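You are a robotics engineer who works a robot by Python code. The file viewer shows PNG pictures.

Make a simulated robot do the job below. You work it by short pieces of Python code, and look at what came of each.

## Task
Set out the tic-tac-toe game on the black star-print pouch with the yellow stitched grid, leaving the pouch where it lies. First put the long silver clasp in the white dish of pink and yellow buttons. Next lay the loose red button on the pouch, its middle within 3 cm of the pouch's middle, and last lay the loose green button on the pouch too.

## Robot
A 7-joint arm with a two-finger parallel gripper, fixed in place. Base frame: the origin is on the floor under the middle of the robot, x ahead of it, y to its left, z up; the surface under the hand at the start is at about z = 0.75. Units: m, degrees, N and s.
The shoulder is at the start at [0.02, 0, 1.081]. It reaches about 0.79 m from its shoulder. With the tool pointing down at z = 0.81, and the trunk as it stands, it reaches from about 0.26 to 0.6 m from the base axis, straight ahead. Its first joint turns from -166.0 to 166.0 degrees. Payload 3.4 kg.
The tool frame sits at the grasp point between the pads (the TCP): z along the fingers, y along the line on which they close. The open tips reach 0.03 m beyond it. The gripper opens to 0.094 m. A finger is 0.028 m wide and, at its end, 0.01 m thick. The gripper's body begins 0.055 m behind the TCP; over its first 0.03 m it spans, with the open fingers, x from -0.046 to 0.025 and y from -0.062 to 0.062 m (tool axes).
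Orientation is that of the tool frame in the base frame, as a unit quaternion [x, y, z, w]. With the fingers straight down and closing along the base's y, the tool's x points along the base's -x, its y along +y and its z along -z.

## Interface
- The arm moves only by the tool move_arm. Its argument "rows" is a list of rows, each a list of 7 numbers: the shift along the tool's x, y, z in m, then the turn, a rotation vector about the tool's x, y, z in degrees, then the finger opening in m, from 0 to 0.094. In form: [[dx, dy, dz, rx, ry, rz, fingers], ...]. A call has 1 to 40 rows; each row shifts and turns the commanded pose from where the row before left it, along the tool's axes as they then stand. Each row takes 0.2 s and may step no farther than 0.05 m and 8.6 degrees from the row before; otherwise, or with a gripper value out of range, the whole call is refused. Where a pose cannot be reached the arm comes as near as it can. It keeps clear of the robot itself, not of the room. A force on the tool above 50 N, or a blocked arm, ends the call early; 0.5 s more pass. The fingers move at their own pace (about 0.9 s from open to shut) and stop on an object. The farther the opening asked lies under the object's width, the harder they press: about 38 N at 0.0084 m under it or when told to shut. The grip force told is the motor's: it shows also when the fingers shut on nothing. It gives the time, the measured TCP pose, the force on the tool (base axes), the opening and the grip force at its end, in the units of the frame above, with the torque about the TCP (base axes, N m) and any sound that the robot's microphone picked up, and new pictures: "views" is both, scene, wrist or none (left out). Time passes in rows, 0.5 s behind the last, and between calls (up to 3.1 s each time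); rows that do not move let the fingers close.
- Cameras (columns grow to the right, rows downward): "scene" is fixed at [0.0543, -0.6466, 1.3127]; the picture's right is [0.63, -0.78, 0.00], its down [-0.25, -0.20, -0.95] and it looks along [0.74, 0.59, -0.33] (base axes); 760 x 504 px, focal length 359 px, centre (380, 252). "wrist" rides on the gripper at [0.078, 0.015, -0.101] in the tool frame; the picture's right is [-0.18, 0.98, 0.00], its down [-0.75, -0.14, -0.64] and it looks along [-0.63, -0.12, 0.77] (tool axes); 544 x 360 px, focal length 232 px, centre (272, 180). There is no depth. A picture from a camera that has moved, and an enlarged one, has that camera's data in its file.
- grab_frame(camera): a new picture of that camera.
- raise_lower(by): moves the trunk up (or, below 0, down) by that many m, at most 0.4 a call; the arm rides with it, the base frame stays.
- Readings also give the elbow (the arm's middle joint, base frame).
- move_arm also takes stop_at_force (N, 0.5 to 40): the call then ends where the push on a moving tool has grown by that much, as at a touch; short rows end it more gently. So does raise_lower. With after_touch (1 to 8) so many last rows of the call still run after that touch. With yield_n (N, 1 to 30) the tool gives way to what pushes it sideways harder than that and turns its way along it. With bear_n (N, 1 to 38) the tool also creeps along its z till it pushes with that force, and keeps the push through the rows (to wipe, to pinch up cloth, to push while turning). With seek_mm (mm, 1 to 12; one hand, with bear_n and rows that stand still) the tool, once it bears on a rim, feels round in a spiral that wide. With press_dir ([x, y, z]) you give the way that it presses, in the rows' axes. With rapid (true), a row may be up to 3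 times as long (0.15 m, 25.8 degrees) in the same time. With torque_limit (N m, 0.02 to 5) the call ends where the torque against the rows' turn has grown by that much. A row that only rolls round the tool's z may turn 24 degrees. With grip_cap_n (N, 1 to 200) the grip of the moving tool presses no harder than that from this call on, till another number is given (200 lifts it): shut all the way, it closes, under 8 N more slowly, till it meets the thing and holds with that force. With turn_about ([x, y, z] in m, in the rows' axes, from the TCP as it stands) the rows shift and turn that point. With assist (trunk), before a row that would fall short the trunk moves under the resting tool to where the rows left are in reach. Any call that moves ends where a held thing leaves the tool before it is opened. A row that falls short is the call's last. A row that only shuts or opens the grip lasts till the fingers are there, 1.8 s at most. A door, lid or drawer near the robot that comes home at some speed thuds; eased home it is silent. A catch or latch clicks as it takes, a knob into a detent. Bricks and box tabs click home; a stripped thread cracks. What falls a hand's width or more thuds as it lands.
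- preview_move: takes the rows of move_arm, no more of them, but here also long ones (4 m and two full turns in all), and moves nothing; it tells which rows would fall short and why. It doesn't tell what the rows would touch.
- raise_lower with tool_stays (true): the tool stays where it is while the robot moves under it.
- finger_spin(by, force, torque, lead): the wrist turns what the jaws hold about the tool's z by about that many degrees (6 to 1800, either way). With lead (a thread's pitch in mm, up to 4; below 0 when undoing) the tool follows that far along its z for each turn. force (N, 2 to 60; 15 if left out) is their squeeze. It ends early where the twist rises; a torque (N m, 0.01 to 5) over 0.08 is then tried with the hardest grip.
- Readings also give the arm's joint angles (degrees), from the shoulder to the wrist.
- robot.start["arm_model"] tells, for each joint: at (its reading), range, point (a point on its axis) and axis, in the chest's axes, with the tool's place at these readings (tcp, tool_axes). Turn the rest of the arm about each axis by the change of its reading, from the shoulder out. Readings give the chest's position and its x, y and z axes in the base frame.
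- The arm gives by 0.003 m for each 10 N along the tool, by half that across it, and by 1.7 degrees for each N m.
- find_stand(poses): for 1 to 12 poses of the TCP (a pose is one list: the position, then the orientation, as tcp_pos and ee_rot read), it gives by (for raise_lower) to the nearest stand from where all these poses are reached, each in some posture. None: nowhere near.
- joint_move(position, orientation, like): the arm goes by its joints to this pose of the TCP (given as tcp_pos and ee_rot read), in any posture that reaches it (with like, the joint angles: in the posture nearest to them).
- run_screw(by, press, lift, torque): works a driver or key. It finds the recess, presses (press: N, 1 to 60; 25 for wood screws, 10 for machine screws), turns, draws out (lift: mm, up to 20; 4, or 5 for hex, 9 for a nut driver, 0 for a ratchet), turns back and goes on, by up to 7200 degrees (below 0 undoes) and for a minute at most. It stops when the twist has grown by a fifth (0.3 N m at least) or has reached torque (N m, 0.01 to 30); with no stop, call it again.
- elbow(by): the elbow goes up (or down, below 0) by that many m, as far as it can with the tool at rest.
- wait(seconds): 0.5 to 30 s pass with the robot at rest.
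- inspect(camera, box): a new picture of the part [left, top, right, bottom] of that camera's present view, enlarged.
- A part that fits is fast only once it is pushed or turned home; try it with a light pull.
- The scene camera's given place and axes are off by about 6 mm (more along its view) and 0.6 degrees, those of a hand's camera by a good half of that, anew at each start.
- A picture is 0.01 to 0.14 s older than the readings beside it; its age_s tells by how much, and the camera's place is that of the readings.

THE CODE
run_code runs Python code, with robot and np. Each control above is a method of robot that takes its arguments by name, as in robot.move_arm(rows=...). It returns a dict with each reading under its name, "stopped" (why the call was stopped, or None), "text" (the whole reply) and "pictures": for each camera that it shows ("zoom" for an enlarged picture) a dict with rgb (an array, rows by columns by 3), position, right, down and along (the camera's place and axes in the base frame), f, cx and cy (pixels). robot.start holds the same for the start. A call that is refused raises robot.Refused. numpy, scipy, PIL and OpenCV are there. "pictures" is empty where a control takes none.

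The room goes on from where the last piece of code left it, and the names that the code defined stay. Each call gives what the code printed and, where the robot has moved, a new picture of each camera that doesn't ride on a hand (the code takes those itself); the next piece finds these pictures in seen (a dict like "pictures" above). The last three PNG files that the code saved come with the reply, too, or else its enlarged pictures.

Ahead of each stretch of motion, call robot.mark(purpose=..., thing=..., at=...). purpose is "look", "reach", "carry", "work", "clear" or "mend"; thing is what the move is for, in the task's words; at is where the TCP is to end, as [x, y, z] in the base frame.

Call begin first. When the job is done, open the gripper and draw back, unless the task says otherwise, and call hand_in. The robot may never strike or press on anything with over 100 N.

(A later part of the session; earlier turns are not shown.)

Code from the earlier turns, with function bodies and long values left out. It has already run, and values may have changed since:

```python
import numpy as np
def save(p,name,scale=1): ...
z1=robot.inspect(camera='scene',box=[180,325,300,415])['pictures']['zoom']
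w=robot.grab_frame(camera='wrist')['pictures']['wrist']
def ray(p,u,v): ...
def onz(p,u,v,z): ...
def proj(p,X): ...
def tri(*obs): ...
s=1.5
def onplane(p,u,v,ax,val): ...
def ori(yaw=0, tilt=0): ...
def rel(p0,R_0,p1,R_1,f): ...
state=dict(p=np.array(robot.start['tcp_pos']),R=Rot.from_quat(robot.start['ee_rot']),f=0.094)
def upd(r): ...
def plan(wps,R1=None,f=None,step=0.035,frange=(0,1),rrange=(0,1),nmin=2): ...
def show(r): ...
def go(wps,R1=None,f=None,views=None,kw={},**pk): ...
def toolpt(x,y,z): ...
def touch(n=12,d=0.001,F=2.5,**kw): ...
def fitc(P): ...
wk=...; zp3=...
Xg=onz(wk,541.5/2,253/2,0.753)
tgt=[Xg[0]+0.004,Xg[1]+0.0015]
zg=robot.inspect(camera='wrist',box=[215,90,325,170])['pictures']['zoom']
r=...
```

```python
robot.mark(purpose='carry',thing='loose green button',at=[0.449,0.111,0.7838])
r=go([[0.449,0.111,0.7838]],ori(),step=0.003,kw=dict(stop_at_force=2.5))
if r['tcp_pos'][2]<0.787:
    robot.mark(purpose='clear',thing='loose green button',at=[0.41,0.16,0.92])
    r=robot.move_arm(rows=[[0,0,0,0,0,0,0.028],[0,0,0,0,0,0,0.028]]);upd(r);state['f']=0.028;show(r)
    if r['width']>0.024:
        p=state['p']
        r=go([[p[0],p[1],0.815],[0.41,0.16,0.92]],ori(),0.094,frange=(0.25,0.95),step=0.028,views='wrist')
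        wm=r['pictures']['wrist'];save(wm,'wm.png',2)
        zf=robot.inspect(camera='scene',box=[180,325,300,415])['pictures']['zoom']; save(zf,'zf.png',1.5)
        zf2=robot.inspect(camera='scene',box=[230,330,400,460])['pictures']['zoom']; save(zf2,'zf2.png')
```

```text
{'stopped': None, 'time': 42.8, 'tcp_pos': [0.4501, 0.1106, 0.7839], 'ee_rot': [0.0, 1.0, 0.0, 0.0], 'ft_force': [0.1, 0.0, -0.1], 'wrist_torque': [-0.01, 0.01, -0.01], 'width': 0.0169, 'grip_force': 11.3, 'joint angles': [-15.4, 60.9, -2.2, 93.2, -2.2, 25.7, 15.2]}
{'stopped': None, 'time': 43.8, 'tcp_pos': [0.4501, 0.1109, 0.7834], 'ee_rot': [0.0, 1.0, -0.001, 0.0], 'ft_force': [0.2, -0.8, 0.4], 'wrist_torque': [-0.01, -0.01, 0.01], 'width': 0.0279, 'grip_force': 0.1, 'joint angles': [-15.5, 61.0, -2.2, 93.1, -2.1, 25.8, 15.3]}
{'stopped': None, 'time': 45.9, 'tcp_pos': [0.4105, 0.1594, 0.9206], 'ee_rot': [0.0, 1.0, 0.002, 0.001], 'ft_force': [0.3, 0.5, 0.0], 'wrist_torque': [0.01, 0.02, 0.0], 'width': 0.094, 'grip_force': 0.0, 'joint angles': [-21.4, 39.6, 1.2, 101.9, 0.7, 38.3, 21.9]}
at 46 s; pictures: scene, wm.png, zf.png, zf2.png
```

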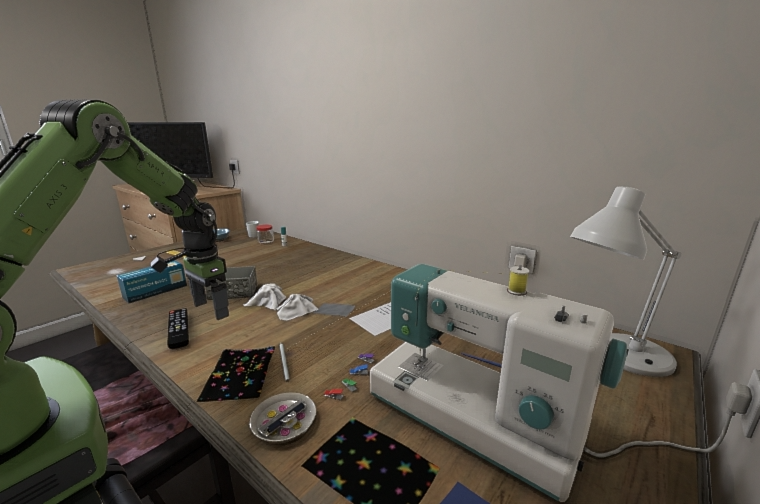

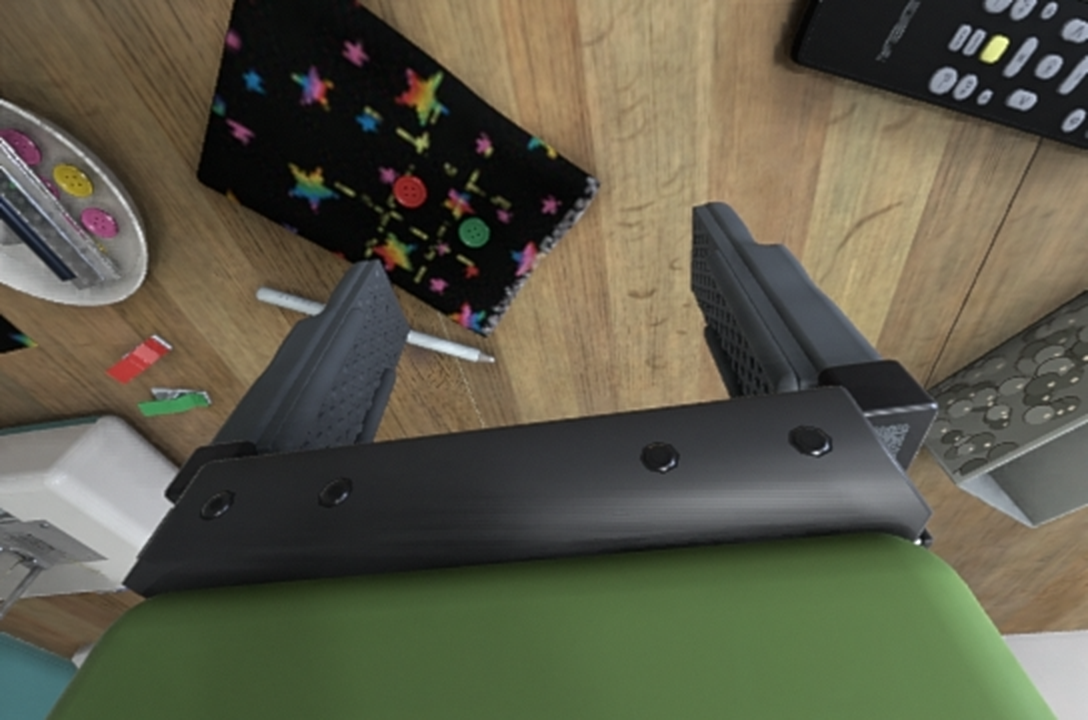

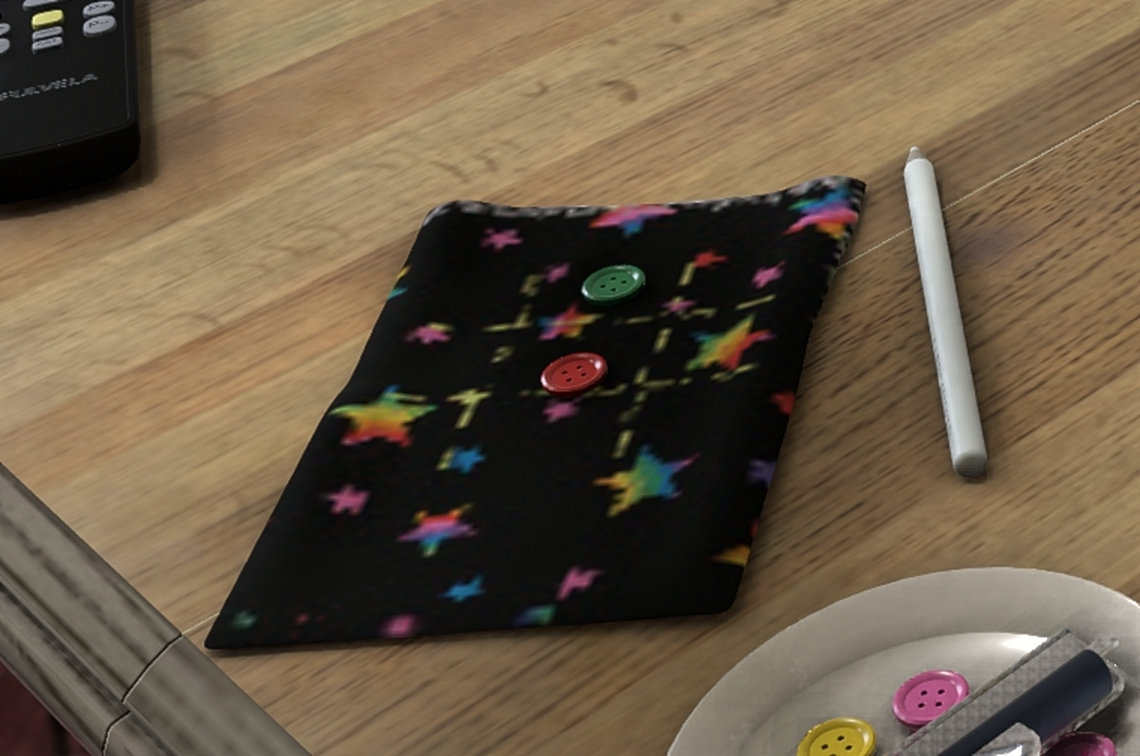

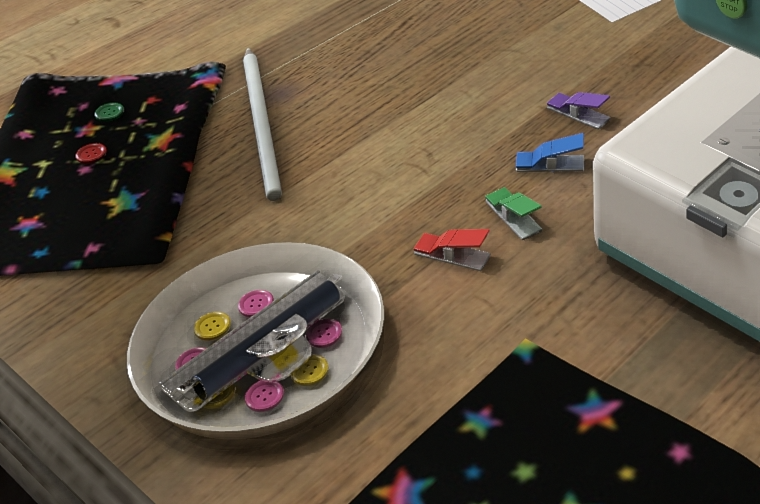

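```python
C=[onz(zf,u/s,v/s,0.753) for u,v in [(205,648),(735,612),(866,181),(440,203)]];m=np.mean(C,0)
Xr=onz(zf,574/s,372/s,0.756);print(m,Xr,np.linalg.norm((m-Xr)[:2]))
C0=[onz(z1,u,v,0.753) for u,v in [(138,429),(490,405),(577,119),(293,131)]]
print('corner shifts',[round(float(np.linalg.norm(a-b)),4) for a,b in zip(C,C0)])
```

```text
[0.4122 0.0771 0.753 ] [0.4144 0.0795 0.756 ] 0.0032342673310324786
corner shifts [0.0016, 0.0017, 0.0015, 0.0039]
at 46 s; pictures: none, as the robot has not moved
```

Request:
hand_in()

```text
Handed in.
```

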